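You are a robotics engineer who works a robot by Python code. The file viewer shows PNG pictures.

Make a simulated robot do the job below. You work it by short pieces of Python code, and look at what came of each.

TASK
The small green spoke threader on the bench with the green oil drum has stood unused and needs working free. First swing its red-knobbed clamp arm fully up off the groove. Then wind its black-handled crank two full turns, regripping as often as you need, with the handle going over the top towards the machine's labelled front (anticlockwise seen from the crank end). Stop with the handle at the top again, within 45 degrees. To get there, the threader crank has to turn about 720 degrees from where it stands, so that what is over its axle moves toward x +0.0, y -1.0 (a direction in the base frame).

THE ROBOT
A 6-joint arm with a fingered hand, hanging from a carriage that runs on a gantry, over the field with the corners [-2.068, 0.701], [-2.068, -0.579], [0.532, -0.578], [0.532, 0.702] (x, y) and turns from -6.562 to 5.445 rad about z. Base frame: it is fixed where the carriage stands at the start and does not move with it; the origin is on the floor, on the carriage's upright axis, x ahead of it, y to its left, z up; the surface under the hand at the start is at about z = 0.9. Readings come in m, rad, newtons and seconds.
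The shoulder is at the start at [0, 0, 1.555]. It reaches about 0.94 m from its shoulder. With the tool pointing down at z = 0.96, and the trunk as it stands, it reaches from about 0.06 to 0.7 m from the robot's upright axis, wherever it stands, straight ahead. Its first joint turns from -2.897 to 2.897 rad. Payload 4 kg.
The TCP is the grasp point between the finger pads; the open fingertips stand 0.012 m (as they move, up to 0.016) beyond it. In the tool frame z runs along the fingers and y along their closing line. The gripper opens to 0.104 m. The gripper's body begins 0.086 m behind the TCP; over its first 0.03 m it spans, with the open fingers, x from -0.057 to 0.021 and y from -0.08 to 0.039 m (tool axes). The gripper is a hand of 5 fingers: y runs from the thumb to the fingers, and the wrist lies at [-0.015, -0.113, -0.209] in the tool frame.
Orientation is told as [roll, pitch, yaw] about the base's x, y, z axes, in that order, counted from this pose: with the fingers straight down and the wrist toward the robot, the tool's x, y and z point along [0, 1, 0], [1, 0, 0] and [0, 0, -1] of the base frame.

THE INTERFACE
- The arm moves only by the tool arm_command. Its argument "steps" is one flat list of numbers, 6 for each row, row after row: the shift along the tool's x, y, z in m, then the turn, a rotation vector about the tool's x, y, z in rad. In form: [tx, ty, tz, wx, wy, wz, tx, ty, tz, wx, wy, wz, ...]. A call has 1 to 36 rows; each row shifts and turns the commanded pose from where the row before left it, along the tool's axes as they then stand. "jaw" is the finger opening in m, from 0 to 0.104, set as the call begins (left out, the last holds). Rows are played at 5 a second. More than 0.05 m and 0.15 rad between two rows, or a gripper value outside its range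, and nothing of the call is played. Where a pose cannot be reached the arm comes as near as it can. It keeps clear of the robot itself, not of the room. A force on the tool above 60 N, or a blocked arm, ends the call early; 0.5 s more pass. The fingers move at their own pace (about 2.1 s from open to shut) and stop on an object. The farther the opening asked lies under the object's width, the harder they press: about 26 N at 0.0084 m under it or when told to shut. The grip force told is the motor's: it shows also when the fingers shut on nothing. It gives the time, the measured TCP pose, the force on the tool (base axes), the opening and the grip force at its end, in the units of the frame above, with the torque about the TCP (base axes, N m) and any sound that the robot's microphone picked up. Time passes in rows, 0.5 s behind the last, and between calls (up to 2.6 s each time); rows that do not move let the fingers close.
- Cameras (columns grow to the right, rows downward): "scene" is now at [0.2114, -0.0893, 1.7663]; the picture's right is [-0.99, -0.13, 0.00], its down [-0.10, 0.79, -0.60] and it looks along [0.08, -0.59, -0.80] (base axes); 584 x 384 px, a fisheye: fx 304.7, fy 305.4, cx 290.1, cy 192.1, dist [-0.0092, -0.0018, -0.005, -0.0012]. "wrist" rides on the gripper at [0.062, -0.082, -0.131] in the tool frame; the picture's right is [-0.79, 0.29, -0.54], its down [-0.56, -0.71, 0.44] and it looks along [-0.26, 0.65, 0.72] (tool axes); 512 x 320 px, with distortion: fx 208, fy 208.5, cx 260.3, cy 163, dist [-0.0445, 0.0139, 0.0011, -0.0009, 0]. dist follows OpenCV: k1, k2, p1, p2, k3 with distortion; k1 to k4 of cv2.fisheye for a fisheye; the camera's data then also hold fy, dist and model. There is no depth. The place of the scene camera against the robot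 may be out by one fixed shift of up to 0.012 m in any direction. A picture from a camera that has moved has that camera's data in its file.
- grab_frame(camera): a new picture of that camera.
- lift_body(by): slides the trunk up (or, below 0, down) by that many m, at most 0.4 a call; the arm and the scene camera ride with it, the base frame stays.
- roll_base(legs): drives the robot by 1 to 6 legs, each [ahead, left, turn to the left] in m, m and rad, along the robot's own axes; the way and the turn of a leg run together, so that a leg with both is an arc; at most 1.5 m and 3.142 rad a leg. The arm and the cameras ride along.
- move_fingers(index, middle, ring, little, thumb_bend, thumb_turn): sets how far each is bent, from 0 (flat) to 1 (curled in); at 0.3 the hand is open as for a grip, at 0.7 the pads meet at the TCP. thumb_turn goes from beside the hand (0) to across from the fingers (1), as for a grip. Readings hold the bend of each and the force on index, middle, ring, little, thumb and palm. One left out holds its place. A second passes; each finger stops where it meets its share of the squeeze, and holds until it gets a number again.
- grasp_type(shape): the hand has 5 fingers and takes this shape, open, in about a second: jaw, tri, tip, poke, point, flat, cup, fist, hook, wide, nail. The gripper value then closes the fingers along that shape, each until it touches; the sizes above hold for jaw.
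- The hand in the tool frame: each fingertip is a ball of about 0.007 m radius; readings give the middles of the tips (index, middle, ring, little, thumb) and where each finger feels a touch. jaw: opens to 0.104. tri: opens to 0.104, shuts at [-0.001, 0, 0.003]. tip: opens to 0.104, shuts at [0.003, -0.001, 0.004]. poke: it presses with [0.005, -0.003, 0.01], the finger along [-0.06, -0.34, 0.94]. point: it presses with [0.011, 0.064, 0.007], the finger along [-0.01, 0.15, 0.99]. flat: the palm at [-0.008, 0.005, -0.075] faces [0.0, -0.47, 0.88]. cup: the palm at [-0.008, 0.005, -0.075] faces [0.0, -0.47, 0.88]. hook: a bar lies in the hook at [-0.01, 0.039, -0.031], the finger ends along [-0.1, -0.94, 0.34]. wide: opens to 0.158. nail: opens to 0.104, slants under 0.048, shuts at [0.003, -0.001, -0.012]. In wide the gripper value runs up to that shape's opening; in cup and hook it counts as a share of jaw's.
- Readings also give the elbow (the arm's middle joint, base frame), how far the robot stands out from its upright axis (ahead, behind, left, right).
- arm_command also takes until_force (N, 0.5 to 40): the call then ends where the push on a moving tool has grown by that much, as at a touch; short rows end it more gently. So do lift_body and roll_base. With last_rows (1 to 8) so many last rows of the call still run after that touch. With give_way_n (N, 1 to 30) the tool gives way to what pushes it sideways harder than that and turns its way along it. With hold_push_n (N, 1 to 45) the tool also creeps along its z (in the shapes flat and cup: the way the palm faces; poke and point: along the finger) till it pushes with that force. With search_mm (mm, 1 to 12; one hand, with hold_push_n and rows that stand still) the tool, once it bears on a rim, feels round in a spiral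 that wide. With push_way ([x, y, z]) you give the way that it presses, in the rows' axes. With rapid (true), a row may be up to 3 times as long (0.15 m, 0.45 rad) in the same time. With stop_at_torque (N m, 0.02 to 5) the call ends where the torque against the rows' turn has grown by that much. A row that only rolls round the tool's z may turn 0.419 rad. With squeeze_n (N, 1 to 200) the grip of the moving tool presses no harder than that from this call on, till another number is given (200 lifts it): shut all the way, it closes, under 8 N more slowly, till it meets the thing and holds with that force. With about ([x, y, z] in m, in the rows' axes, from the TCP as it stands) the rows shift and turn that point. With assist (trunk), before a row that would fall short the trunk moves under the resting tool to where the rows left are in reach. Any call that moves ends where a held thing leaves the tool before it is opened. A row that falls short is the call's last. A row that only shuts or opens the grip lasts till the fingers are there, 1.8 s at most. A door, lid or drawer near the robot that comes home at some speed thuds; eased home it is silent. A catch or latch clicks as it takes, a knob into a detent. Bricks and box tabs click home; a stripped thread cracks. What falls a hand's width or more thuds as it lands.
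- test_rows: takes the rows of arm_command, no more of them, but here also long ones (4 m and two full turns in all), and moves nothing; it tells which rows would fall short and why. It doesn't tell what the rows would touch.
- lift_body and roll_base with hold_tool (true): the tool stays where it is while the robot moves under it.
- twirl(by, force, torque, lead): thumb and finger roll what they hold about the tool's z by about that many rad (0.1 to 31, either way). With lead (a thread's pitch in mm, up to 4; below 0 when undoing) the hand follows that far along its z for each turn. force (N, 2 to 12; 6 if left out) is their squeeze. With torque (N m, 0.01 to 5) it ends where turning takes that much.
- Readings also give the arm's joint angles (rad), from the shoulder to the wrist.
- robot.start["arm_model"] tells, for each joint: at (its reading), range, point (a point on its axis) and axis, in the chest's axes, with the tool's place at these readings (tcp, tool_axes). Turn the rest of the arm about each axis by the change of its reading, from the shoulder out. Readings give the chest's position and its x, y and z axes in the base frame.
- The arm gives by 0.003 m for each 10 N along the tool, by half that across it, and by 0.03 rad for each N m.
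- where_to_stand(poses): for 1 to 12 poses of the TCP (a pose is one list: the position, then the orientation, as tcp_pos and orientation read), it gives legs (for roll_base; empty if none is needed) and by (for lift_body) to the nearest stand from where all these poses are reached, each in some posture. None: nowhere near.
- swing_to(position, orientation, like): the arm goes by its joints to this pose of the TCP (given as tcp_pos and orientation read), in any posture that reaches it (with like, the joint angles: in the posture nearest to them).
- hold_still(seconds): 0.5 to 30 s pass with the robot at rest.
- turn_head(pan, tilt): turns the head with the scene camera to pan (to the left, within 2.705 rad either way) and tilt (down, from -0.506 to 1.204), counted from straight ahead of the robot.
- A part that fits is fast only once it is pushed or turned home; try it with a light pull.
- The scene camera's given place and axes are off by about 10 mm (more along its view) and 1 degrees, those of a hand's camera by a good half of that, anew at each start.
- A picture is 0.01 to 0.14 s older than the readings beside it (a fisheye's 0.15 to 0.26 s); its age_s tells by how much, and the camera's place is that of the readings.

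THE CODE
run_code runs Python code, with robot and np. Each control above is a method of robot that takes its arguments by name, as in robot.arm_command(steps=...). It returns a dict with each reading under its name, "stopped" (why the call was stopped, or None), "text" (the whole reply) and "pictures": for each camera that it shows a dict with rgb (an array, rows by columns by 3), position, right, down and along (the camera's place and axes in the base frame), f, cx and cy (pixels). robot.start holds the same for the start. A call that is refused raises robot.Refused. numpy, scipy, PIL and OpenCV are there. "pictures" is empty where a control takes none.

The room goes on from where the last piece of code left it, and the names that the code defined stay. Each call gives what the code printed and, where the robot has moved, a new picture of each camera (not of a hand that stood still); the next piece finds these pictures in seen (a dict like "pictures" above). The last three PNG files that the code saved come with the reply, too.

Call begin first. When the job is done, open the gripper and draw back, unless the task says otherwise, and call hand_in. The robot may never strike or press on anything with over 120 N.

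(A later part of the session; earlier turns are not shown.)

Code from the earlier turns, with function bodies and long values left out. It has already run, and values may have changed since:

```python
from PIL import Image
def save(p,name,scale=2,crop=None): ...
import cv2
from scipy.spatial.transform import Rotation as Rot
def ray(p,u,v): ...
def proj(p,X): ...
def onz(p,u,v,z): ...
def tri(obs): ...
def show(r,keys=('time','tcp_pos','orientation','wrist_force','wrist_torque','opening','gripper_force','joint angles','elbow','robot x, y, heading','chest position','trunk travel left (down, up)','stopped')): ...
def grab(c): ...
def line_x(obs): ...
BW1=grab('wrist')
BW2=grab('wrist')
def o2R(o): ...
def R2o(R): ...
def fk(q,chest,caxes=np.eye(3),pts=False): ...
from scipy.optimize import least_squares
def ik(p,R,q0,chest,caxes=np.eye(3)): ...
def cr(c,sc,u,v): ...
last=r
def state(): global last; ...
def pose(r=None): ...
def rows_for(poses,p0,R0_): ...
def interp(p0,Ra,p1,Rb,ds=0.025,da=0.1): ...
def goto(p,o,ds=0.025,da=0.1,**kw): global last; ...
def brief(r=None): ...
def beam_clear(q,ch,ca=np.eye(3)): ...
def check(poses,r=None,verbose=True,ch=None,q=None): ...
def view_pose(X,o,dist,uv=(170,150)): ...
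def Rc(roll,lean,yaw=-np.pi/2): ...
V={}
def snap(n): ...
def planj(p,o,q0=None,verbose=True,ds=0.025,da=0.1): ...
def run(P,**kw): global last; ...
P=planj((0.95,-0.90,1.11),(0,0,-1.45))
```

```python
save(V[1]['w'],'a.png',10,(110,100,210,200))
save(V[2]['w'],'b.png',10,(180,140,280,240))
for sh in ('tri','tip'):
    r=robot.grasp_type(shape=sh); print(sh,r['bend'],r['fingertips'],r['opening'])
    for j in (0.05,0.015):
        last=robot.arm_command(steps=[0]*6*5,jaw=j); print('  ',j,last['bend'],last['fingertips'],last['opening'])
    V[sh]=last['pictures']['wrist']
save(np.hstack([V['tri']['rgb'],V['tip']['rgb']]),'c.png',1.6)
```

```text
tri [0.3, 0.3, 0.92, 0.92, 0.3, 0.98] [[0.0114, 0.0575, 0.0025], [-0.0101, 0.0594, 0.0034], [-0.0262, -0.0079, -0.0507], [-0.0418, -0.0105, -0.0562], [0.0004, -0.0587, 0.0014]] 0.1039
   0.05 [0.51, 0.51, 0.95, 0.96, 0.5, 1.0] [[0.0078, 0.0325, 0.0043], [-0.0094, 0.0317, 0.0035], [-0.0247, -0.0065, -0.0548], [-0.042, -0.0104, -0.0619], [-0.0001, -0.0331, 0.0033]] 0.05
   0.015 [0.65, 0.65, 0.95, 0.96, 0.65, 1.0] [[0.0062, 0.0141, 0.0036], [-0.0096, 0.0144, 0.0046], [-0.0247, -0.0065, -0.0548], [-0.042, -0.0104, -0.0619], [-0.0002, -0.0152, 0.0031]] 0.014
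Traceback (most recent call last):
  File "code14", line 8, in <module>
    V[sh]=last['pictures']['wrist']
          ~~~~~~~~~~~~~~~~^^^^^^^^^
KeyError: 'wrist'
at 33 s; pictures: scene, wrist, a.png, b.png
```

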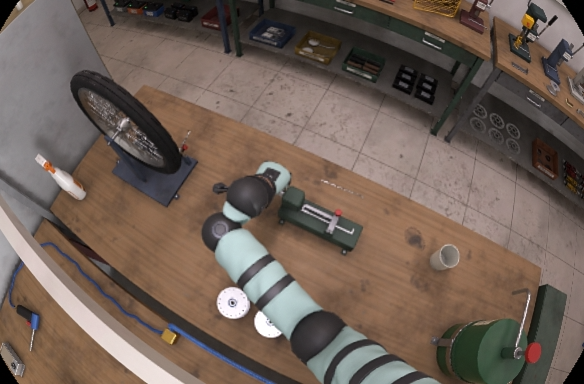

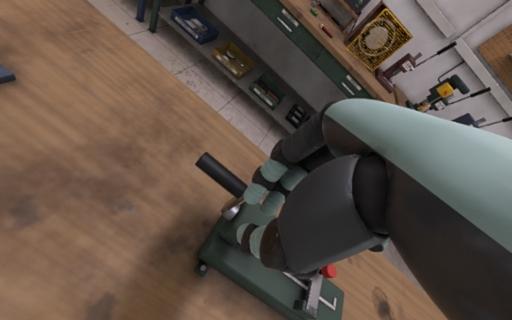

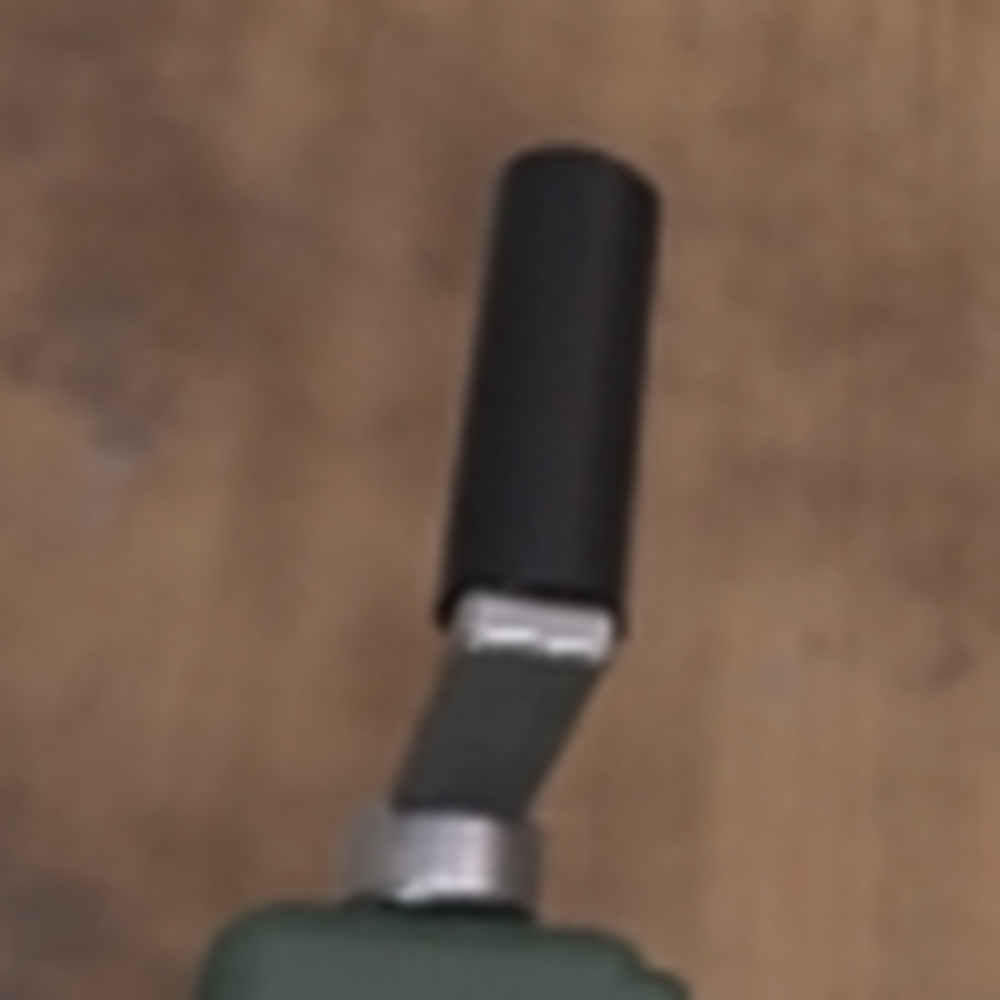

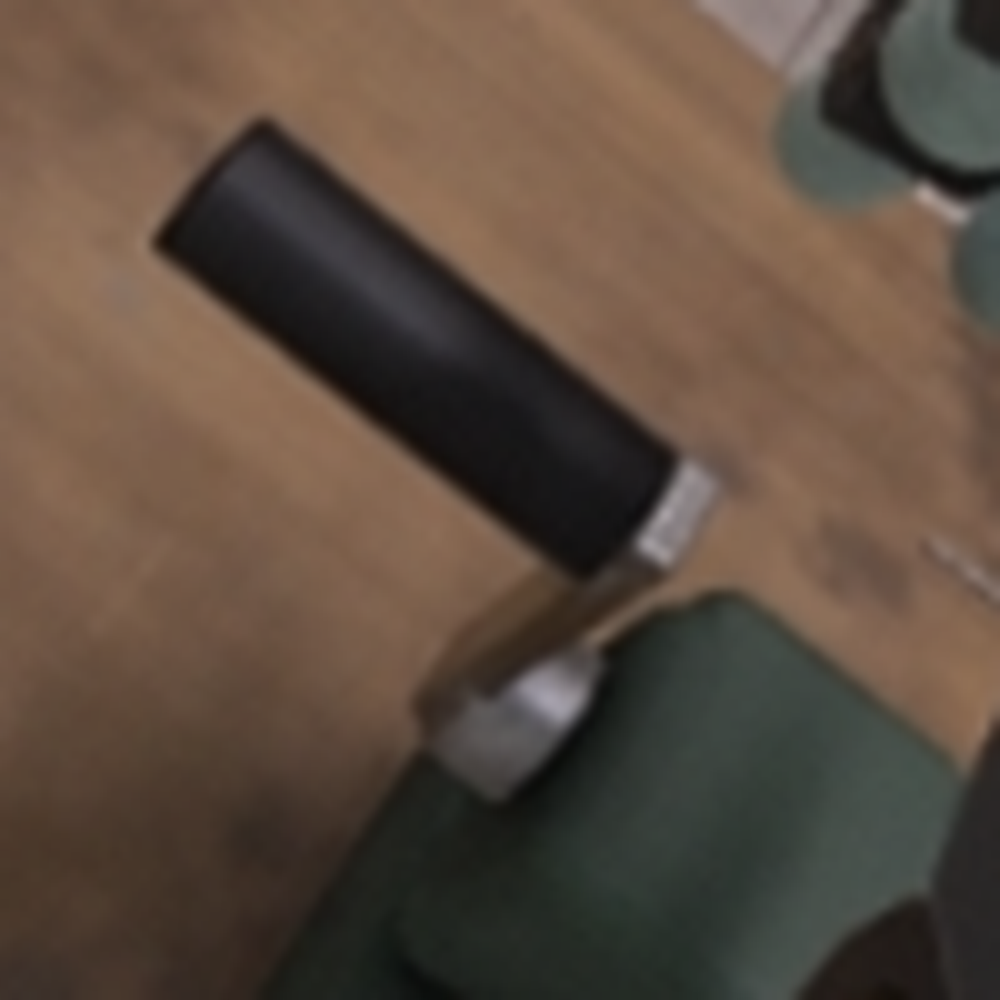

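```python
c1=lambda u,v:(V[1]['w'],*cr((110,100),10,u,v))
c2=lambda u,v:(V[2]['w'],*cr((180,140),10,u,v))
cb2=lambda u,v:(BW2,*cr((0,100),6,u,v))
cb1=lambda u,v:(BW1,*cr((150,130),6,u,v))
print('end',tri([c1(580,190),c2(212,180)]),tri([c1(580,190),c2(212,180),cb2(826,132)]))
print('root',tri([c1(532,625),c2(630,517)]))
print('armtop',tri([c1(538,620),c2(678,510)]),tri([c1(538,620),c2(678,510),cb2(686,238),cb1(643,180)]))
print('hub',tri([c1(442,870),c2(520,725)]),tri([c1(442,870),c2(520,725),cb2(665,340),cb1(582,240)]))
print('bolt',tri([(V[1]['w'],*cr((0,0),3,285,672)),(V[2]['w'],*cr((0,0),3,610,803)),cb1(379,290)]))
def width(a,b,X):
    o,d1=ray(*a);o,d2=ray(*b);return np.linalg.norm(d1-d2)*np.linalg.norm(X-o)
print('dia',width(c2(155,243),c2(268,118),np.array([1.0,-.955,1.035])),width(c1(440,610),c1(628,630),np.array([.94,-.955,1.035])))
Wt=grab('wrist')
tips=np.array(last['fingertips']);p,R=pose()
print(proj(Wt,p+tips@R.T))
r=robot.grasp_type(shape='tip'); print(r['bend'],r['fingertips'],r['opening'])
for j in (0.05,0.02):
    last=robot.arm_command(steps=[0]*6*5,jaw=j); print('  ',j,last['bend'],last['fingertips'],last['opening'])
from PIL import ImageDraw
def overlay(pic,pts,name,scale=4,crop=None,col='yellow'):
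    crop=crop or (0,0,pic['rgb'].shape[1],pic['rgb'].shape[0])
    im=Image.fromarray(pic['rgb']).crop(crop);im=im.resize((int(im.width*scale),int(im.height*scale)),Image.LANCZOS)
    d=ImageDraw.Draw(im)
    for u,v in proj(pic,pts):
        x,y=(u-crop[0]+.5)*scale-.5,(v-crop[1]+.5)*scale-.5
        d.ellipse([x-2,y-2,x+2,y+2],fill=col)
    im.save(name)
overlay(Wt,p+tips@R.T,'a.png',7,(190,130,330,280))
Wp=grab('wrist');overlay(Wp,p+np.array(last['fingertips'])@R.T,'b.png',7,(190,130,330,280))
```

```text
end (array([ 1.0139, -0.9525,  1.0268]), [0.0012, 0.0012]) (array([ 1.0117, -0.9524,  1.025 ]), [0.0021, 0.0036, 0.0052])
root (array([ 0.9493, -0.9524,  1.0267]), [0.0012, 0.0012])
armtop (array([ 0.9463, -0.9521,  1.0342]), [0.0015, 0.0015]) (array([ 0.9433, -0.9539,  1.0316]), [0.004, 0.0033, 0.0044, 0.0057])
hub (array([ 0.9363, -0.95  ,  0.9756]), [0.0009, 0.0009]) (array([ 0.9347, -0.9529,  0.9756]), [0.0031, 0.0035, 0.0031, 0.0072])
bolt (array([ 0.9072, -0.8934,  0.8854]), [0.0043, 0.0025, 0.0066])
dia 0.019199570676961347 0.019585851724408507
[[261.4895 187.1706]
 [275.5867 197.1287]
 [345.0288 206.6851]
 [374.3076 223.3406]
 [257.3993 222.3869]]
[0.32, 0.92, 0.95, 0.96, 0.34, 0.98] [[0.0109, 0.0561, 0.0043], [-0.0112, -0.0036, -0.0449], [-0.0247, -0.0065, -0.0548], [-0.042, -0.0104, -0.0619], [0.0004, -0.0595, 0.0018]] 0.0964
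   0.05 [0.51, 0.93, 0.95, 0.96, 0.52, 1.0] [[0.0085, 0.0305, 0.0039], [-0.0097, -0.0041, -0.0473], [-0.0247, -0.0065, -0.0548], [-0.0422, -0.0102, -0.0608], [0.0003, -0.0326, 0.0031]] 0.0484
   0.02 [0.63, 0.93, 0.95, 0.96, 0.63, 1.0] [[0.0066, 0.0162, 0.0045], [-0.0097, -0.0041, -0.0473], [-0.0247, -0.0065, -0.0548], [-0.0422, -0.0102, -0.0608], [-0.0002, -0.0187, 0.0032]] 0.0206
at 38 s; pictures: scene, wrist, a.png, b.png
```

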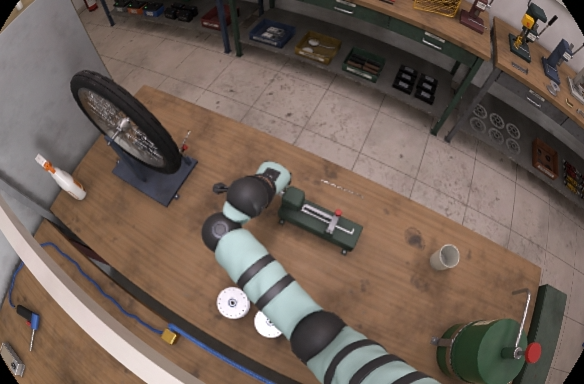

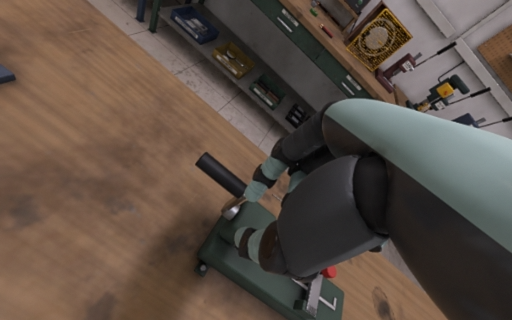

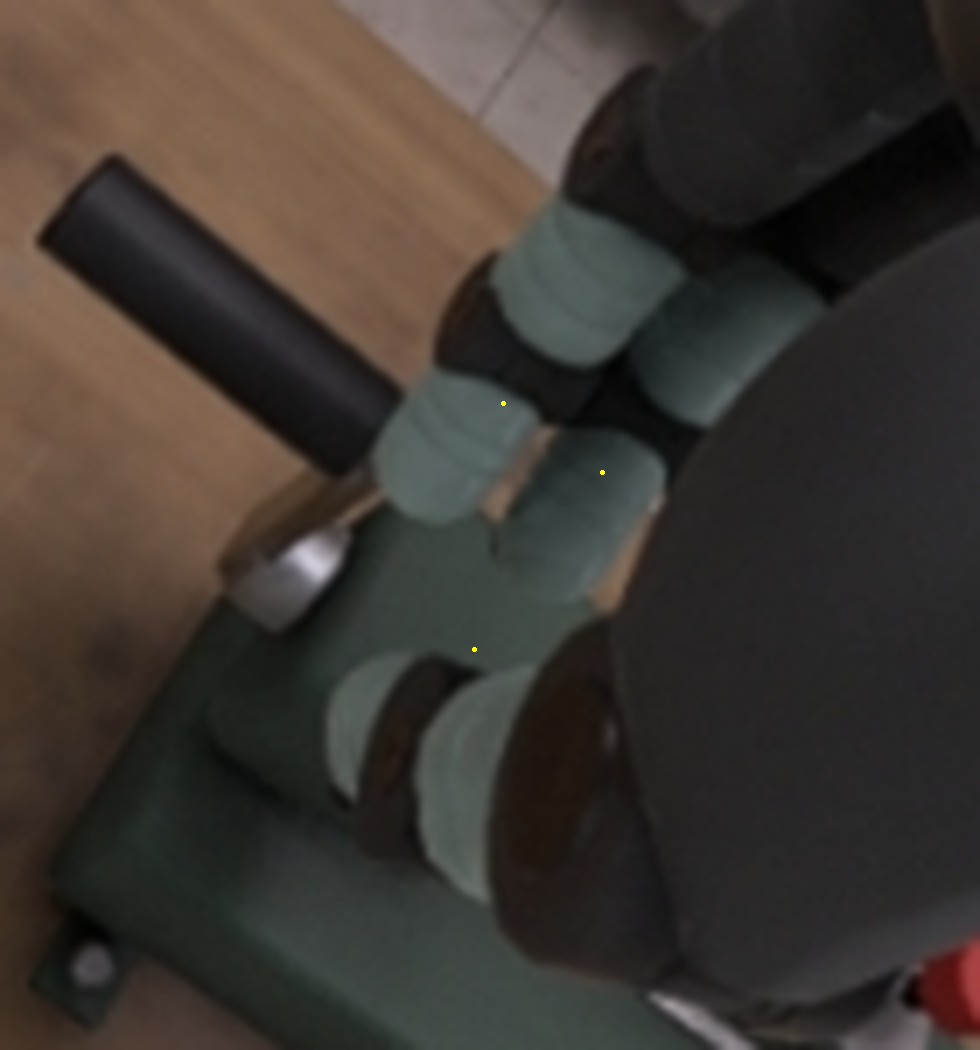

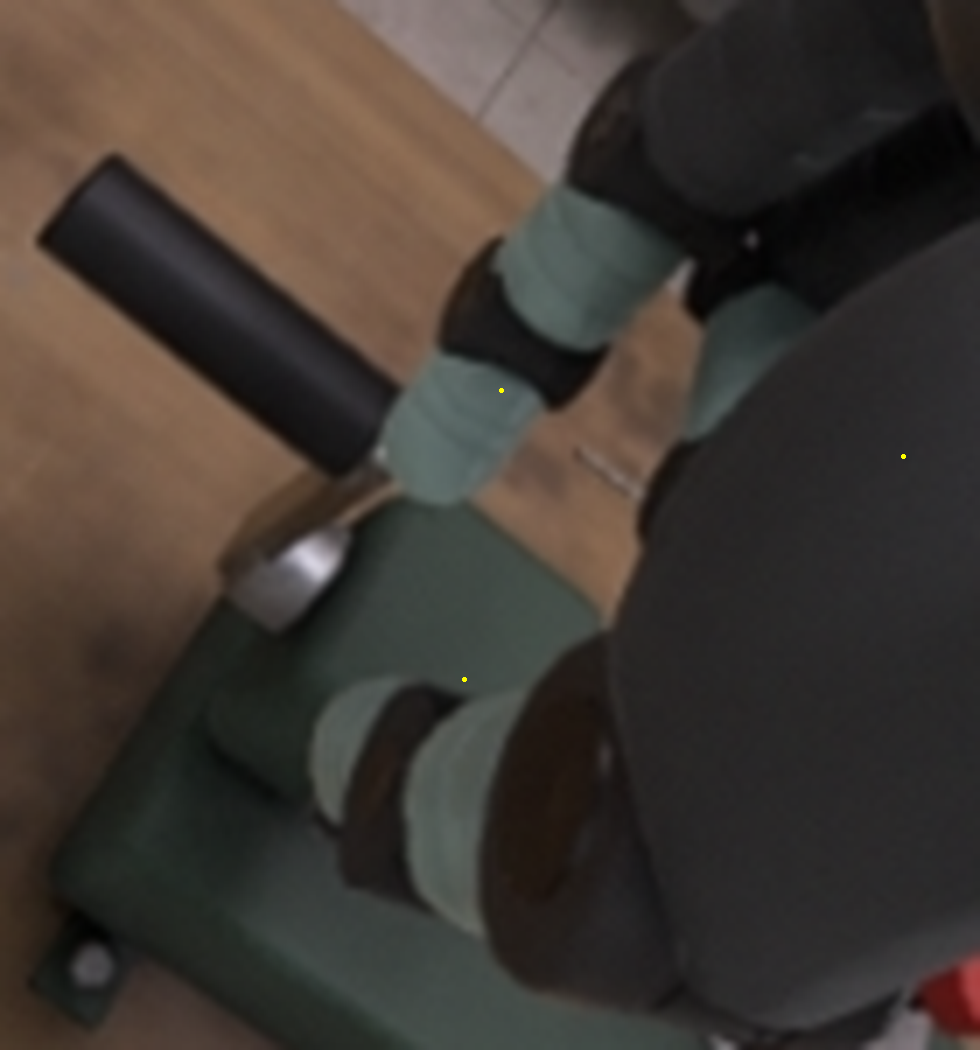

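```python
tipobs=[]
r=robot.grasp_type(shape='tri'); last=robot.arm_command(steps=[0]*6*5,jaw=0.1)
for n,(p,o) in {3:((0.93,-0.95,1.11),(0.25,-0.2,-1.0)),4:((0.80,-1.02,1.10),(0.0,0.2,-0.6)),5:((0.78,-0.97,1.09),(0.0,0.1,-1.2))}.items():
    try:
        P=planj(p,o); 
    except AssertionError as e: print(n,e); continue
    if min(x[0][2] for x in P)<1.085: print('low');continue
    run(P); brief(); state(); snap(n)
ims=[V[n]['w']['rgb'] for n in (3,4,5) if n in V]
for n,f in zip((3,4,5),'abc'):
    if n in V: save(V[n]['w'],f+'.png',3)
```

```text
n 9 qb [ 0.84  0.11  0.    1.62 -0.12 -0.84  0.34] beam 0.116 lo [ 0.93   -0.9732  1.1095] hi [ 0.9507 -0.9007  1.111 ]
t 42.8 p [0.9304, -0.9521, 1.1081] o [0.245, -0.195, -0.999] F [0.2, 0.6, 0.9] T [-0.01, 0.04, 0.01] open 0.1008 grip 0.0 ff [0.1, 0.0, 0.0, 0.0, 0.0, 0.0] stop None
n 10 qb [ 1.24  0.41  0.    1.35 -0.98 -1.25  0.36] beam 0.118 lo [ 0.8    -1.02    1.0975] hi [ 0.9326 -0.9513  1.1099]
t 45.7 p [0.799, -1.0188, 1.1023] o [-0.004, 0.192, -0.599] F [0.5, 0.0, 0.5] T [0.01, -0.04, -0.02] open 0.1008 grip 0.0 ff [0.0, 0.0, 0.0, 0.1, 0.1, 0.1] stop None
n 7 qb [ 0.89  0.1   0.    1.71  0.53 -1.25 -0.23] beam 0.116 lo [ 0.78   -1.0201  1.09  ] hi [ 0.8204 -0.97    1.1033]
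t 48.1 p [0.7817, -0.9696, 1.0875] o [0.001, 0.102, -1.198] F [0.7, -0.6, -0.2] T [0.01, 0.02, -0.01] open 0.1008 grip 0.1 ff [0.0, 0.0, 0.1, 0.0, 0.0, 0.1] stop None
at 49 s; pictures: scene, wrist, a.png, b.png, c.png
```

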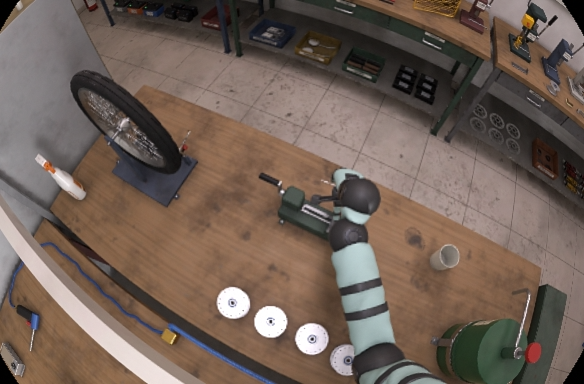

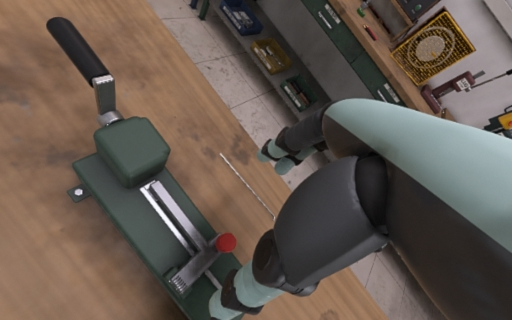

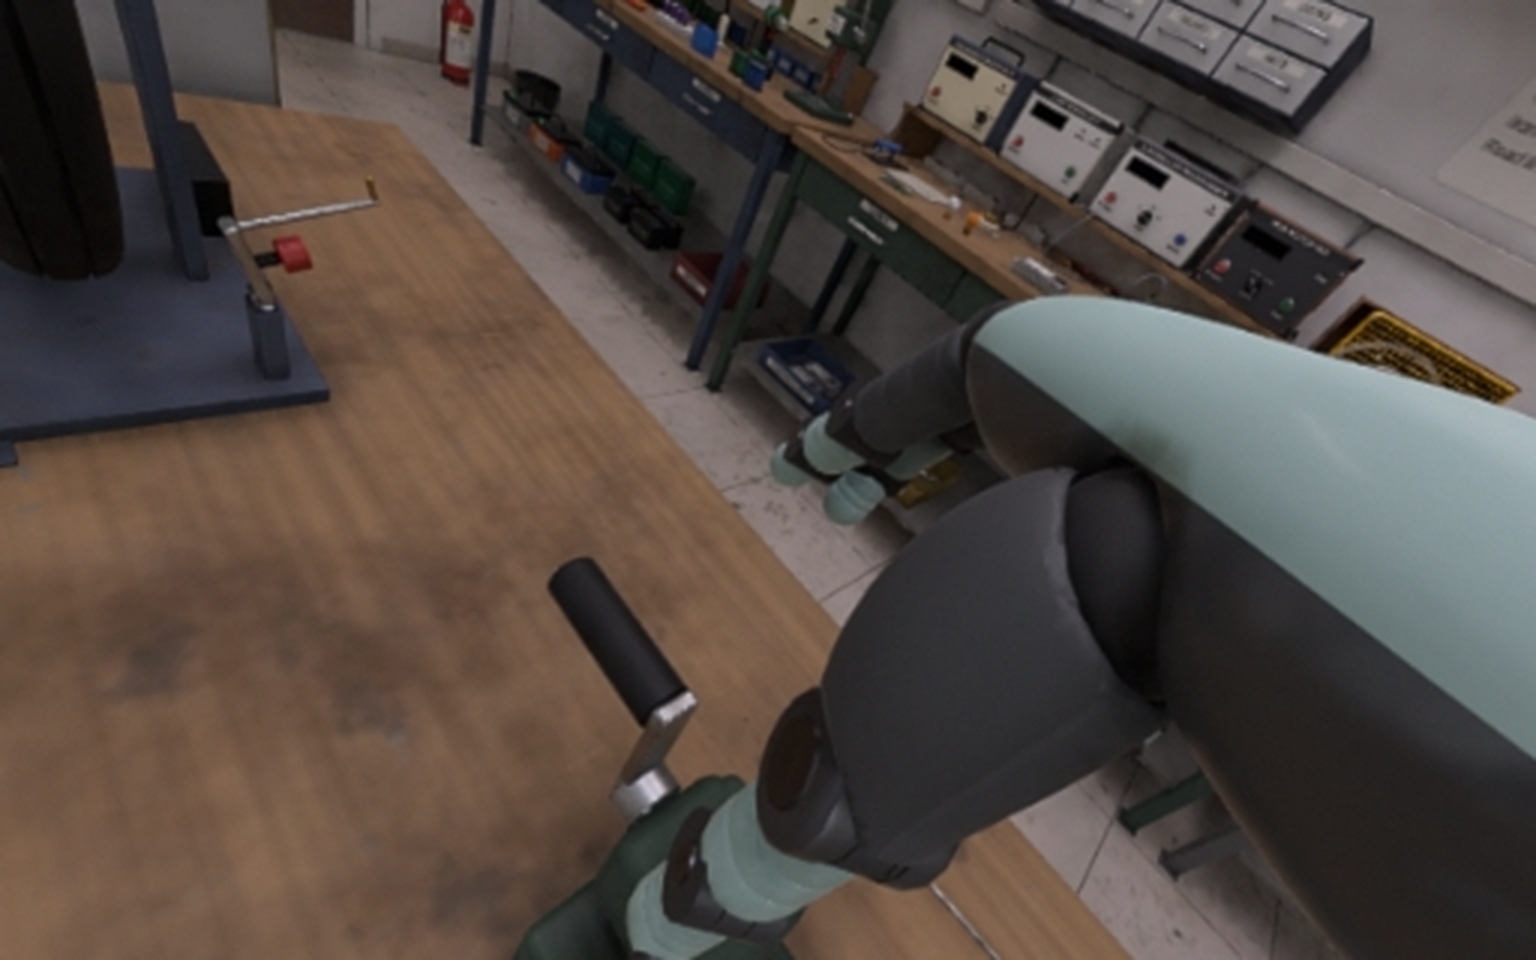

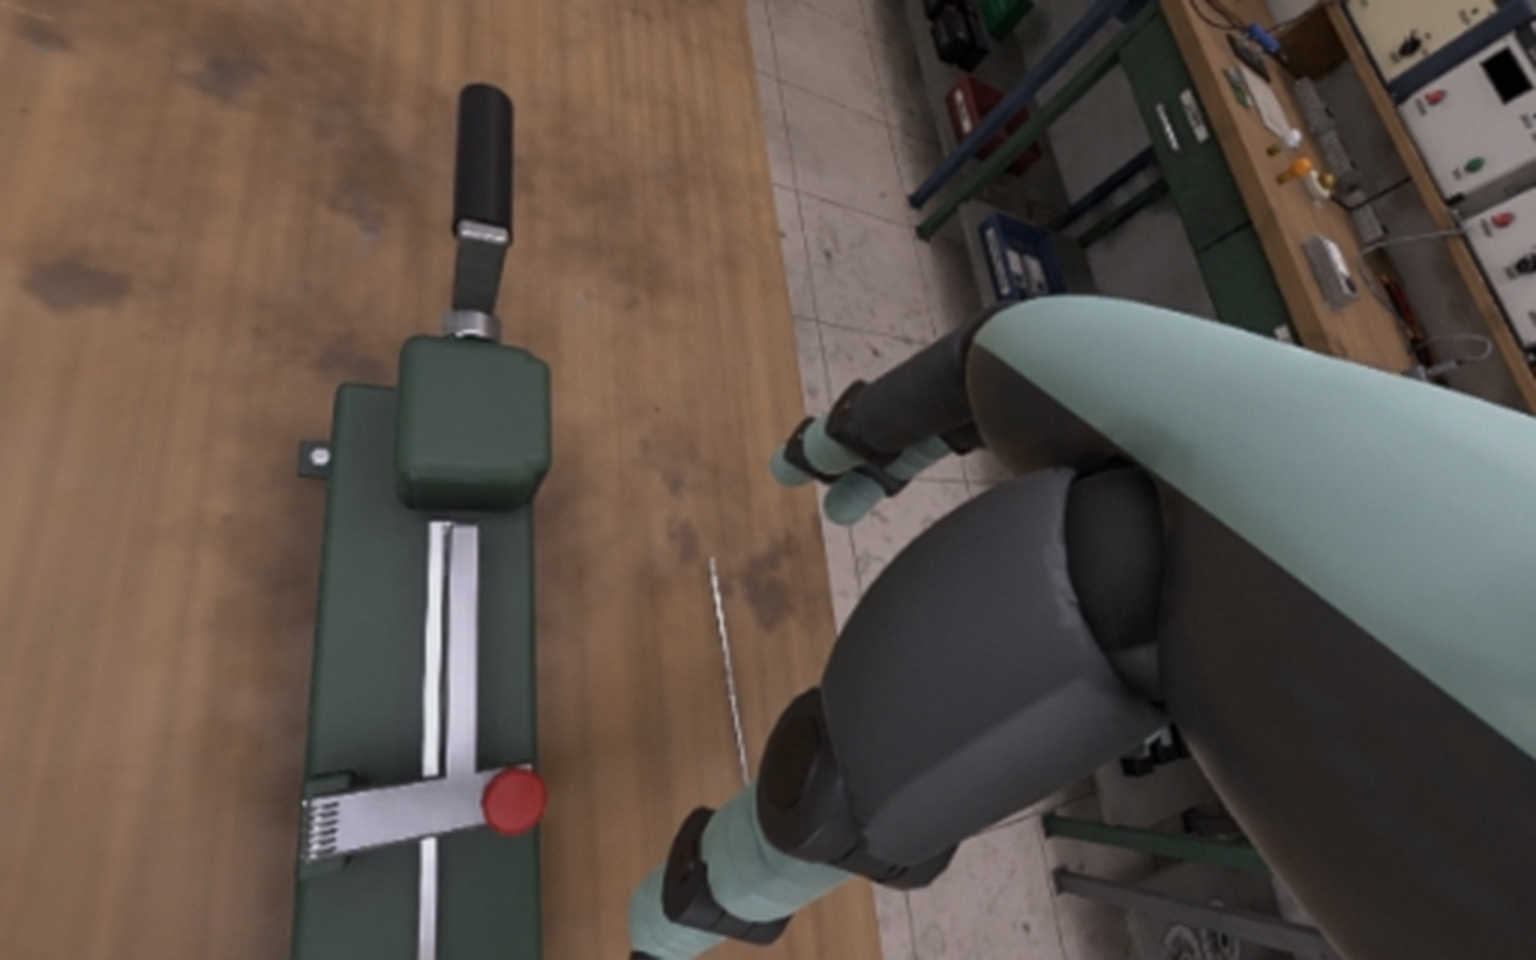

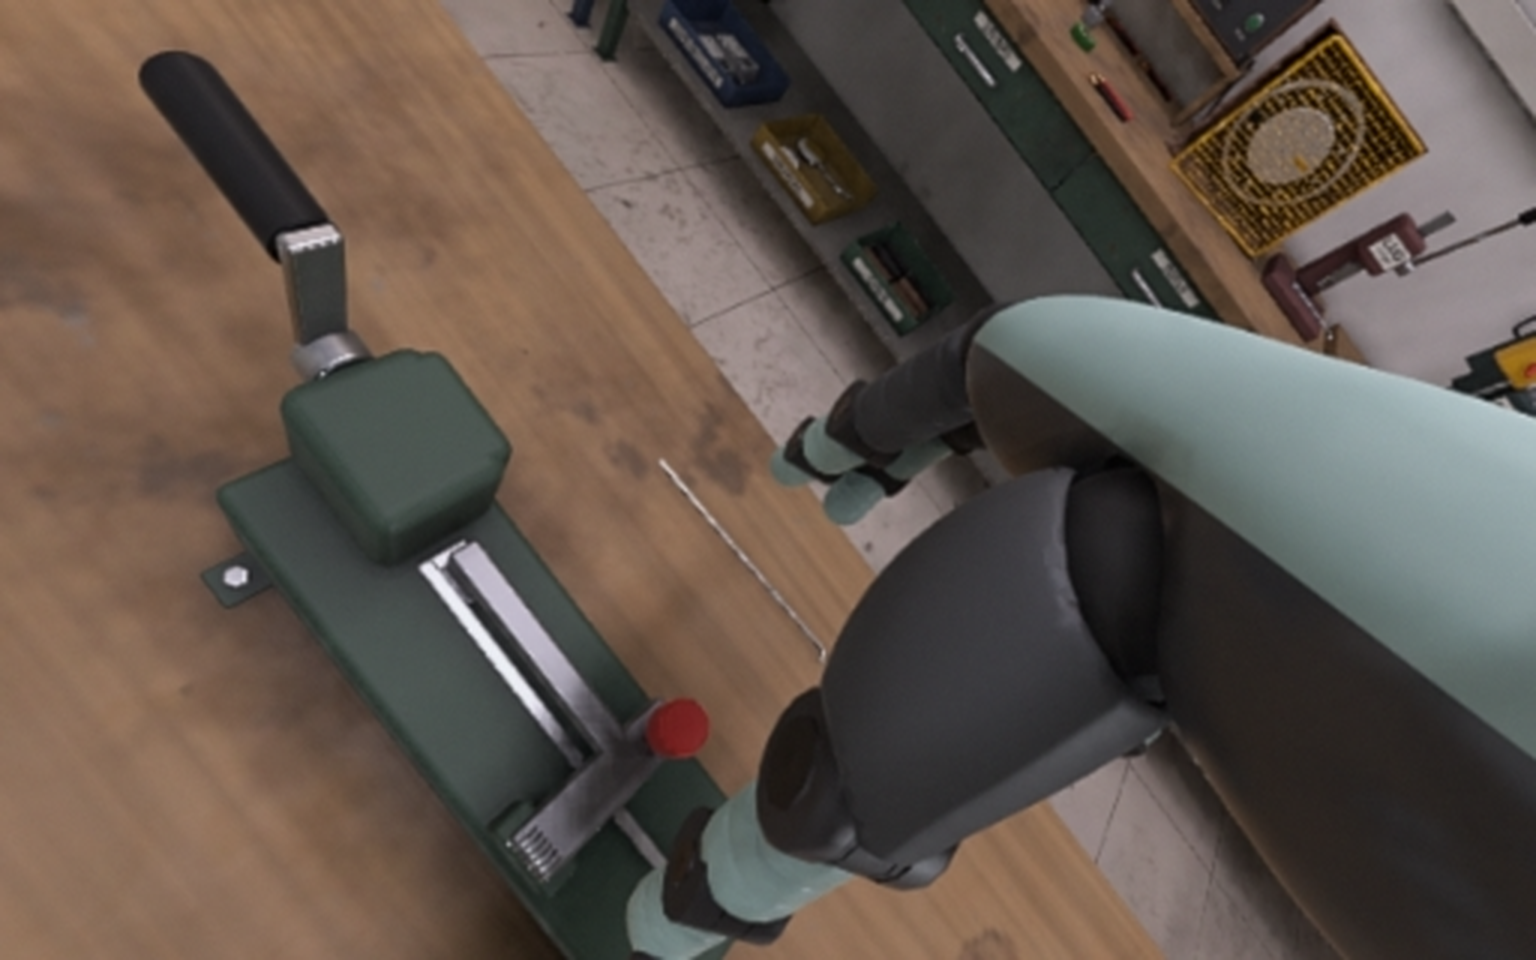

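```python
f3=lambda n,u,v:(V[n]['w'],*cr((0,0),3,u,v))
feat={
'armtop':[c1(538,620),c2(678,510),f3(3,673,707),f3(4,483,230),f3(5,310,236),cb2(686,238)],
'hub':[c1(442,870),c2(520,725),f3(3,645,795),f3(4,471,328),f3(5,331,360)],
'end':[c1(580,190),c2(212,180),f3(3,571,577),f3(4,485,102),f3(5,172,74),cb2(826,132)],
'bolt':[f3(1,285,672),f3(2,610,803),f3(4,320,456),f3(5,236,576)],
'spoke':[f3(1,681,769),f3(2,820,582),f3(4,712,559),f3(5,662,460),cb2(848,803)],
'knobtop':[f3(4,516,801),f3(5,680,728),cb2(163,866)],
'sknob':[f3(1,518,55),f3(3,293,253)],
'ptr':[f3(1,600,39),f3(3,374,202)],
}
views=[V[n]['w'] for n in (1,2,3,4,5)]+[BW2]
sift=cv2.SIFT_create(contrastThreshold=0.02)
mask=np.ones((320,512),np.uint8)*255
cv2.fillPoly(mask,[np.array([[250,150],[320,90],[380,92],[512,130],[512,320],[440,320],[385,250],[310,305],[260,320],[200,320],[205,290],[250,235],[270,195],[255,170]])],0)
def kp(pic):
    g=cv2.resize(cv2.cvtColor(pic['rgb'],cv2.COLOR_RGB2GRAY),None,fx=2,fy=2,interpolation=cv2.INTER_CUBIC)
    k,d=sift.detectAndCompute(g,cv2.resize(mask,None,fx=2,fy=2,interpolation=0))
    return np.array([((x.pt[0]+.25)/2-.5,(x.pt[1]+.25)/2-.5) for x in k]),d
K=[kp(v) for v in views];M=[]
for i in range(6):
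    for j in range(i+1,6):
        n=0
        for a,b in cv2.BFMatcher().knnMatch(K[i][1],K[j][1],k=2):
            if a.distance<0.7*b.distance:
                M.append((i,j,ray(views[i],*K[i][0][a.queryIdx])[1],ray(views[j],*K[j][0][a.trainIdx])[1]));n+=1
def camR(p): return np.array([p['right'],p['down'],p['along']]).T
def fix(p,x):
    Rm=camR(p);Rn=Rm@Rot.from_rotvec(x[3:6]).as_matrix()
    q=dict(p);q['position']=np.array(p['position'])+Rm@x[:3];q['right'],q['down'],q['along']=Rn.T;return q
tipsT=np.array([[0.0062,0.0141,0.0036],[-0.0096,0.0144,0.0046]]);tipuv=np.array([cr((190,130),7,433,467),cr((190,130),7,548,547)])
pT,RT=V[2]['p'],V[2]['R']
def res(x,wt=1.0,det=False):
    vs=[fix(v,x) for v in views];D=[camR(a)@camR(b).T for a,b in zip(vs,views)]
    e=[]
    for i,j,d1,d2 in M:
        b=vs[j]['position']-vs[i]['position'];a1=D[i]@d1;a2=D[j]@d2
        n1=np.cross(b,a1);n2=np.cross(b,a2)
        e.append(208*(n1@a2)/np.sqrt((n1@n1+n2@n2)/2))
    f=[]
    for k,obs in feat.items():
        ob=[(fix(p,x),u,v) for p,u,v in obs];X,_=tri(ob)
        for p,u,v in ob: f+=list(proj(p,X)[0]-[u,v])
    t=(proj(fix(Wt,x),pT+tipsT@RT.T)-tipuv).ravel()
    if det: return np.array(e),np.array(f),t
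    return np.r_[e,2*np.array(f),wt*t,x[:3]/0.01,x[3:]/0.015]
print(len(M))
for wt in (0,1.0):
    o=least_squares(res,np.zeros(6),loss='cauchy',f_scale=1.0,args=(wt,),x_scale=0.01)
    e,f,t=res(o.x,det=True);print(wt,o.x,np.median(abs(e)),np.sqrt((f**2).mean()),t)
    for k,obs in feat.items(): print('  ',k,tri([(fix(p,o.x),u,v) for p,u,v in obs]))
XW=o.x
```

```text
664
0 [ 0.0014 -0.0023  0.0149  0.0102  0.0027  0.0039] 0.47012515449589876 0.6069804088848534 [ 7.7774 -0.8259  6.8665 -1.5533]
   armtop (array([ 0.9495, -0.9576,  1.0389]), [0.0004, 0.001, 0.0016, 0.0003, 0.0006, 0.0003])
   hub (array([ 0.9411, -0.9563,  0.9856]), [0.0014, 0.0025, 0.0013, 0.0013, 0.0004])
   end (array([ 1.013 , -0.9579,  1.0328]), [0.0008, 0.0007, 0.0012, 0.0003, 0.001, 0.0008])
   bolt (array([ 0.9142, -0.9   ,  0.9032]), [0.0003, 0.0005, 0.0011, 0.0003])
   spoke (array([ 0.8618, -1.0913,  0.9018]), [0.0001, 0.0011, 0.0015, 0.0005, 0.0008])
   knobtop (array([ 0.764 , -0.9714,  0.9936]), [0.0011, 0.0008, 0.0003])
   sknob (array([ 1.3106, -0.9522,  0.9896]), [0.0003, 0.0003])
   ptr (array([ 1.3202, -0.9986,  1.0199]), [0.001, 0.001])
1.0 [ 0.002  -0.0031  0.0146  0.0098  0.0023  0.0033] 0.47025016812519593 0.5851324208001097 [ 6.9581  0.0337  6.0372 -0.7336]
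   armtop (array([ 0.9495, -0.9579,  1.04  ]), [0.0004, 0.001, 0.0016, 0.0002, 0.0007, 0.0004])
   hub (array([ 0.9411, -0.9565,  0.9868]), [0.0014, 0.0025, 0.0012, 0.0014, 0.0004])
   end (array([ 1.0129, -0.9581,  1.0339]), [0.0008, 0.0007, 0.0012, 0.0003, 0.0009, 0.0007])
   bolt (array([ 0.9142, -0.9003,  0.9044]), [0.0002, 0.0005, 0.0011, 0.0003])
   spoke (array([ 0.862 , -1.0913,  0.903 ]), [0.0001, 0.0011, 0.0013, 0.0005, 0.0008])
   knobtop (array([ 0.7643, -0.9717,  0.9949]), [0.0009, 0.0008, 0.0002])
   sknob (array([ 1.3098, -0.9521,  0.9907]), [0.0003, 0.0003])
   ptr (array([ 1.3193, -0.9984,  1.021 ]), [0.001, 0.001])
at 49 s; pictures: none, as the robot has not moved
```

```python
W={n:fix(V[n]['w'],XW) for n in (1,2,3,4,5)}
save(V[4]['w'],'a.png',10,(85,230,200,310))
save(V[5]['w'],'b.png',10,(145,220,250,310))
save(Wp,'c.png',10,(270,250,360,320))
```

```text
at 49 s; pictures: a.png, b.png, c.png
```

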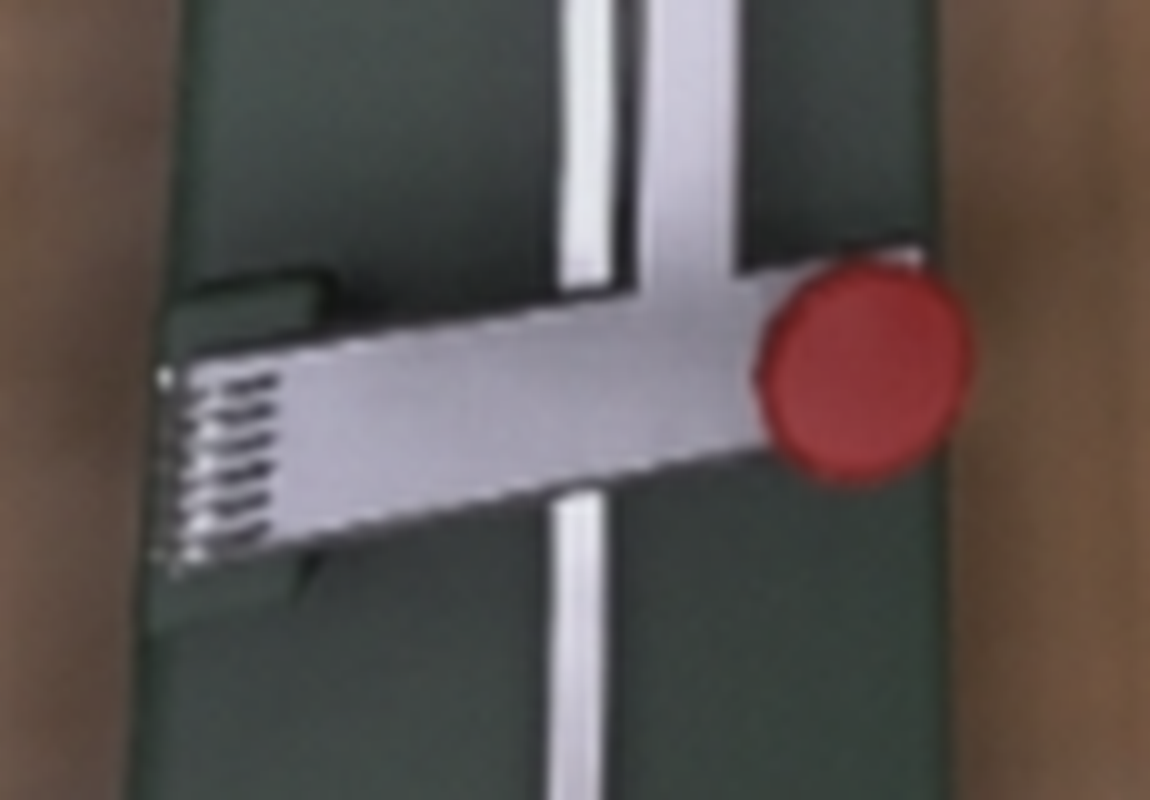

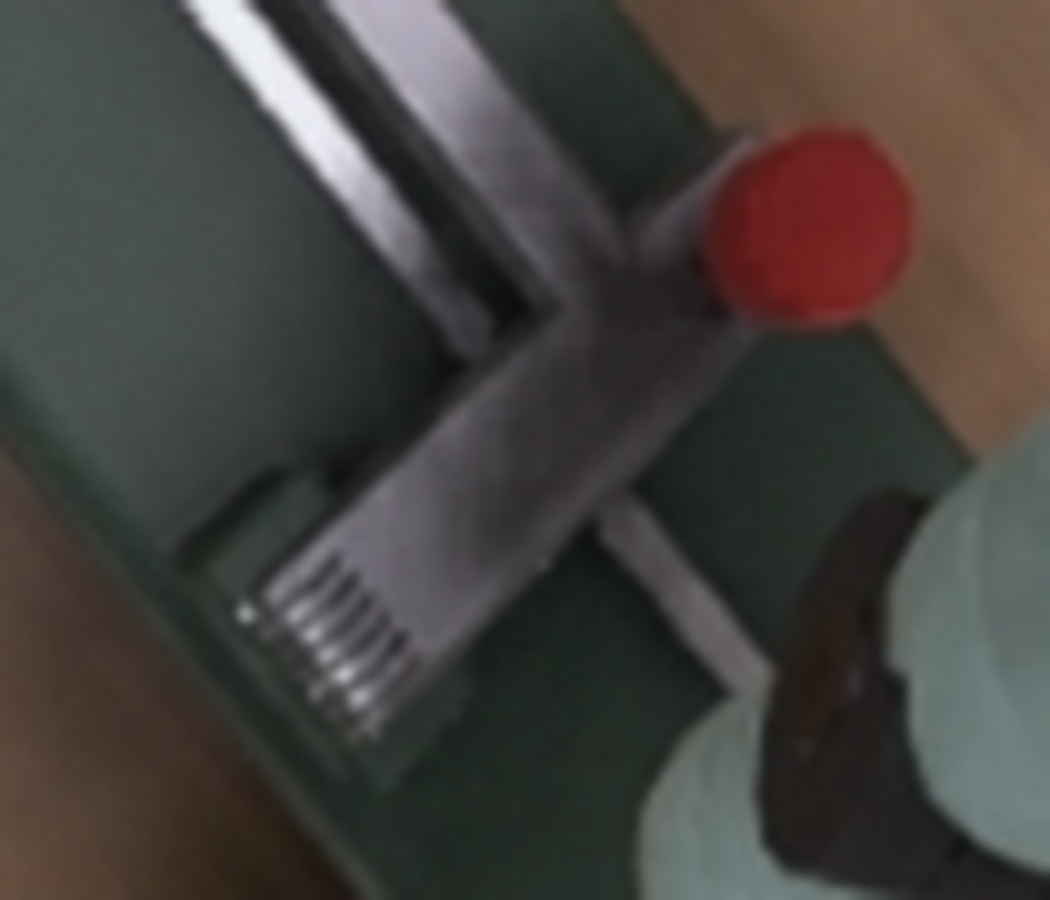

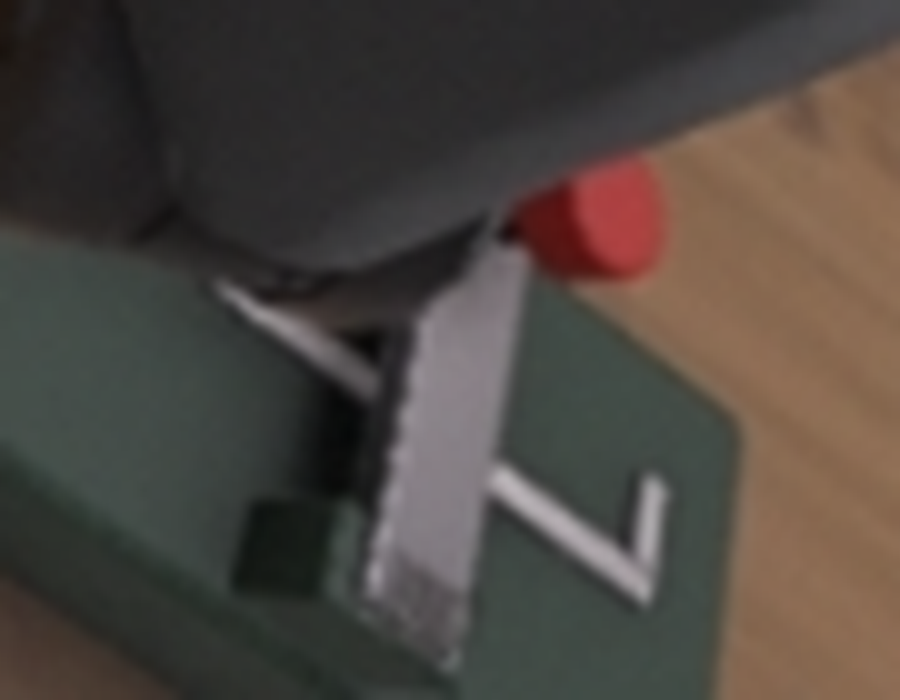

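```python
Wpf=fix(Wp,XW)
a=lambda u,v:(W[4],*cr((85,230),10,u,v)); b=lambda u,v:(W[5],*cr((145,220),10,u,v)); c=lambda u,v:(Wpf,*cr((270,250),10,u,v))
print('hinge top mid',tri([a(215,460),b(345,640),c(418,605)]))
print('hinge back corner +x',tri([a(185,365),b(272,590),c(368,590)]))
print('hinge back corner -x',tri([a(175,568),b(378,735),c(452,665)]))
print('pattern front',tri([a(272,460),b(375,605),c(432,575)]))
print('tip corner',tri([a(922,250),b(752,132)]))
print('junction',tri([a(640,292),b(560,305),c(420,318)]))
print('knob top',tri([a(868,373),b(826,222),c(622,213)]))
kt=tri([a(868,373),b(826,222),c(622,213)])[0]
print([onz(*a(u,v),kt[2]) for u,v in [(868,262),(860,485),(765,380),(972,360)]])
print('block top corner',tri([a(322,278),b(290,470),c(330,502)]))
print('block bottom',onz(*c(235,592),0.945),onz(*c(320,596),0.96))
o_,d_=ray(*c(545,240));print('knob bottom ctr',o_+d_*(kt[0]-o_[0])/d_[0])
print('bar end',tri([(W[4],*cr((0,0),3,464,526)),(W[5],*cr((0,0),3,467,549)),(W[1],*cr((0,0),3,433,767))]))
print('base corner',tri([(W[4],*cr((0,0),3,340,385)),(W[5],*cr((0,0),3,219,492)),(W[1],*cr((0,0),3,319,606))]))
print('housing top',tri([(W[4],*cr((0,0),3,408,340)),(W[5],*cr((0,0),3,285,402)),(W[1],*cr((0,0),3,400,576))]))
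```

```text
hinge top mid (array([ 0.764 , -0.9161,  0.9702]), [0.0008, 0.0011, 0.0003])
hinge back corner +x (array([ 0.773 , -0.9137,  0.9702]), [0.0012, 0.0013, 0.0004])
hinge back corner -x (array([ 0.7546, -0.9131,  0.9685]), [0.0005, 0.0013, 0.0008])
pattern front (array([ 0.7637, -0.9204,  0.971 ]), [0.001, 0.0013, 0.0004])
tip corner (array([ 0.7724, -0.9805,  0.9707]), [0.0008, 0.0008])
junction (array([ 0.7727, -0.9524,  0.9679]), [0.0007, 0.001, 0.0004])
knob top (array([ 0.7641, -0.9715,  0.9962]), [0.0007, 0.0012, 0.0007])
[array([ 0.7737, -0.9717,  0.9962]), array([ 0.7535, -0.9706,  0.9962]), array([ 0.7646, -0.9622,  0.9962]), array([ 0.7627, -0.9813,  0.9962])]
block top corner (array([ 0.7789, -0.923 ,  0.9646]), [0.0007, 0.0011, 0.0005])
block bottom [ 0.7755 -0.9112  0.945 ] [ 0.7728 -0.9126  0.96  ]
knob bottom ctr [ 0.7641 -0.9676  0.9818]
bar end (array([ 0.863 , -0.9574,  0.9735]), [0.0006, 0.0008, 0.001])
base corner (array([ 0.9315, -0.9102,  0.9454]), [0.0005, 0.0007, 0.0007])
housing top (array([ 0.9301, -0.9361,  0.9926]), [0.0004, 0.0006, 0.0006])
at 49 s; pictures: none, as the robot has not moved
```

```python
H=np.array([0.764,-0.917,0.966]);K0=np.array([0.764,-0.9715,0.9895])
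PIN=np.array([0.003,-0.001,0.003])
def kpos(th): return H+Rot.from_rotvec([-th,0,0]).apply(K0-H)
def kpose(th,roll,yaw=0,pitch=0):
    R=Rc(roll,pitch,yaw);return kpos(th)-R@PIN,R
for ch in [(0.52,-0.565,1.64),(0.42,-0.565,1.64),(0.34,-0.565,1.64),(0.26,-0.565,1.64),(0.34,-0.565,1.59),(0.26,-0.565,1.59)]:
    for r0,r1 in ((0.2,-0.5),(0,-0.5),(0.3,-0.3)):
        P=[kpose(th,r0+(r1-r0)*th/1.9) for th in np.linspace(0,1.9,6)]
        print(ch,r0,r1,end=' ');check(P,ch=ch,q=np.array([1.1,0.4,0,1.0,-0.8,-0.9,0]))
```

```text
(0.52, -0.565, 1.64) 0.2 -0.5 err 0.0 beam 0.05 q [ 1.21 -0.23  0.    1.72 -0.61 -0.72 -0.8 ] margin [1.42 0.92 0.44 0.2  1.1  2.21]
(0.52, -0.565, 1.64) 0 -0.5 err 0.0 beam 0.05 q [ 1.21 -0.23  0.    1.72 -0.61 -0.72 -0.8 ] margin [1.43 0.92 0.84 0.3  1.11 2.21]
(0.52, -0.565, 1.64) 0.3 -0.3 err 0.0073 beam 0.084 q [ 1.32 -0.1   0.    1.65 -0.93 -0.85 -0.5 ] margin [1.42 1.05 0.02 0.1  1.09 2.43]
(0.42, -0.565, 1.64) 0.2 -0.5 err 0.0059 beam 0.087 q [ 0.83 -0.09  0.    1.6  -0.25 -0.72 -0.76] margin [1.64 1.06 0.08 0.45 1.11 2.24]
(0.42, -0.565, 1.64) 0 -0.5 err 0.0 beam 0.087 q [ 0.83 -0.09  0.    1.6  -0.25 -0.72 -0.76] margin [1.67 1.06 0.74 0.57 1.13 2.24]
(0.42, -0.565, 1.64) 0.3 -0.3 err 0.0235 beam 0.104 q [ 0.98  0.01  0.    1.53 -0.59 -0.84 -0.5 ] margin [1.63 1.16 0.07 0.37 1.11 2.5 ]
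(0.34, -0.565, 1.64) 0.2 -0.5 err 0.0274 beam 0.107 q [ 0.64  0.07  0.    1.42 -0.07 -0.7  -0.74] margin [1.8  1.23 0.11 0.67 1.15 2.26]
(0.34, -0.565, 1.64) 0 -0.5 err 0.0 beam 0.107 q [ 0.64  0.07  0.    1.42 -0.07 -0.7  -0.74] margin [1.83 1.23 0.38 0.77 1.17 2.26]
(0.34, -0.565, 1.64) 0.3 -0.3 err 0.0442 beam 0.122 q [ 0.78  0.15  0.    1.36 -0.38 -0.81 -0.51] margin [1.78 1.3  0.1  0.59 1.14 2.49]
(0.26, -0.565, 1.64) 0.2 -0.5 err 0.0561 beam 0.124 q [ 0.51  0.27  0.    1.16  0.04 -0.63 -0.73] margin [1.94 1.31 0.13 0.82 1.24 2.27]
(0.26, -0.565, 1.64) 0 -0.5 err 0.0269 beam 0.124 q [ 0.51  0.27  0.    1.16  0.04 -0.63 -0.73] margin [1.98 1.34 0.15 0.95 1.26 2.27]
(0.26, -0.565, 1.64) 0.3 -0.3 err 0.0717 beam 0.139 q [ 0.63  0.33  0.    1.1  -0.23 -0.74 -0.52] margin [1.91 1.3  0.13 0.76 1.22 2.48]
(0.34, -0.565, 1.59) 0.2 -0.5 err 0.0056 beam 0.101 q [ 0.64  0.06  0.    1.59 -0.09 -0.85 -0.73] margin [1.78 1.21 0.09 0.49 1.03 2.27]
(0.34, -0.565, 1.59) 0 -0.5 err 0.0 beam 0.101 q [ 0.64  0.06  0.    1.59 -0.09 -0.85 -0.73] margin [1.81 1.21 0.75 0.61 1.03 2.27]
(0.34, -0.565, 1.59) 0.3 -0.3 err 0.0231 beam 0.113 q [ 0.79  0.14  0.    1.53 -0.48 -0.96 -0.4 ] margin [1.76 1.26 0.07 0.41 1.02 2.6 ]
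(0.26, -0.565, 1.59) 0.2 -0.5 err 0.034 beam 0.114 q [ 0.51  0.24  0.    1.35  0.05 -0.8  -0.74] margin [1.92 1.25 0.12 0.75 1.09 2.26]
(0.26, -0.565, 1.59) 0 -0.5 err 0.003 beam 0.114 q [ 0.51  0.24  0.    1.35  0.05 -0.8  -0.74] margin [1.97 1.27 0.14 0.85 1.1  2.26]
(0.26, -0.565, 1.59) 0.3 -0.3 err 0.0503 beam 0.124 q [ 0.64  0.31  0.    1.3  -0.28 -0.9  -0.46] margin [1.9  1.23 0.11 0.67 1.07 2.54]
at 49 s; pictures: none, as the robot has not moved
```

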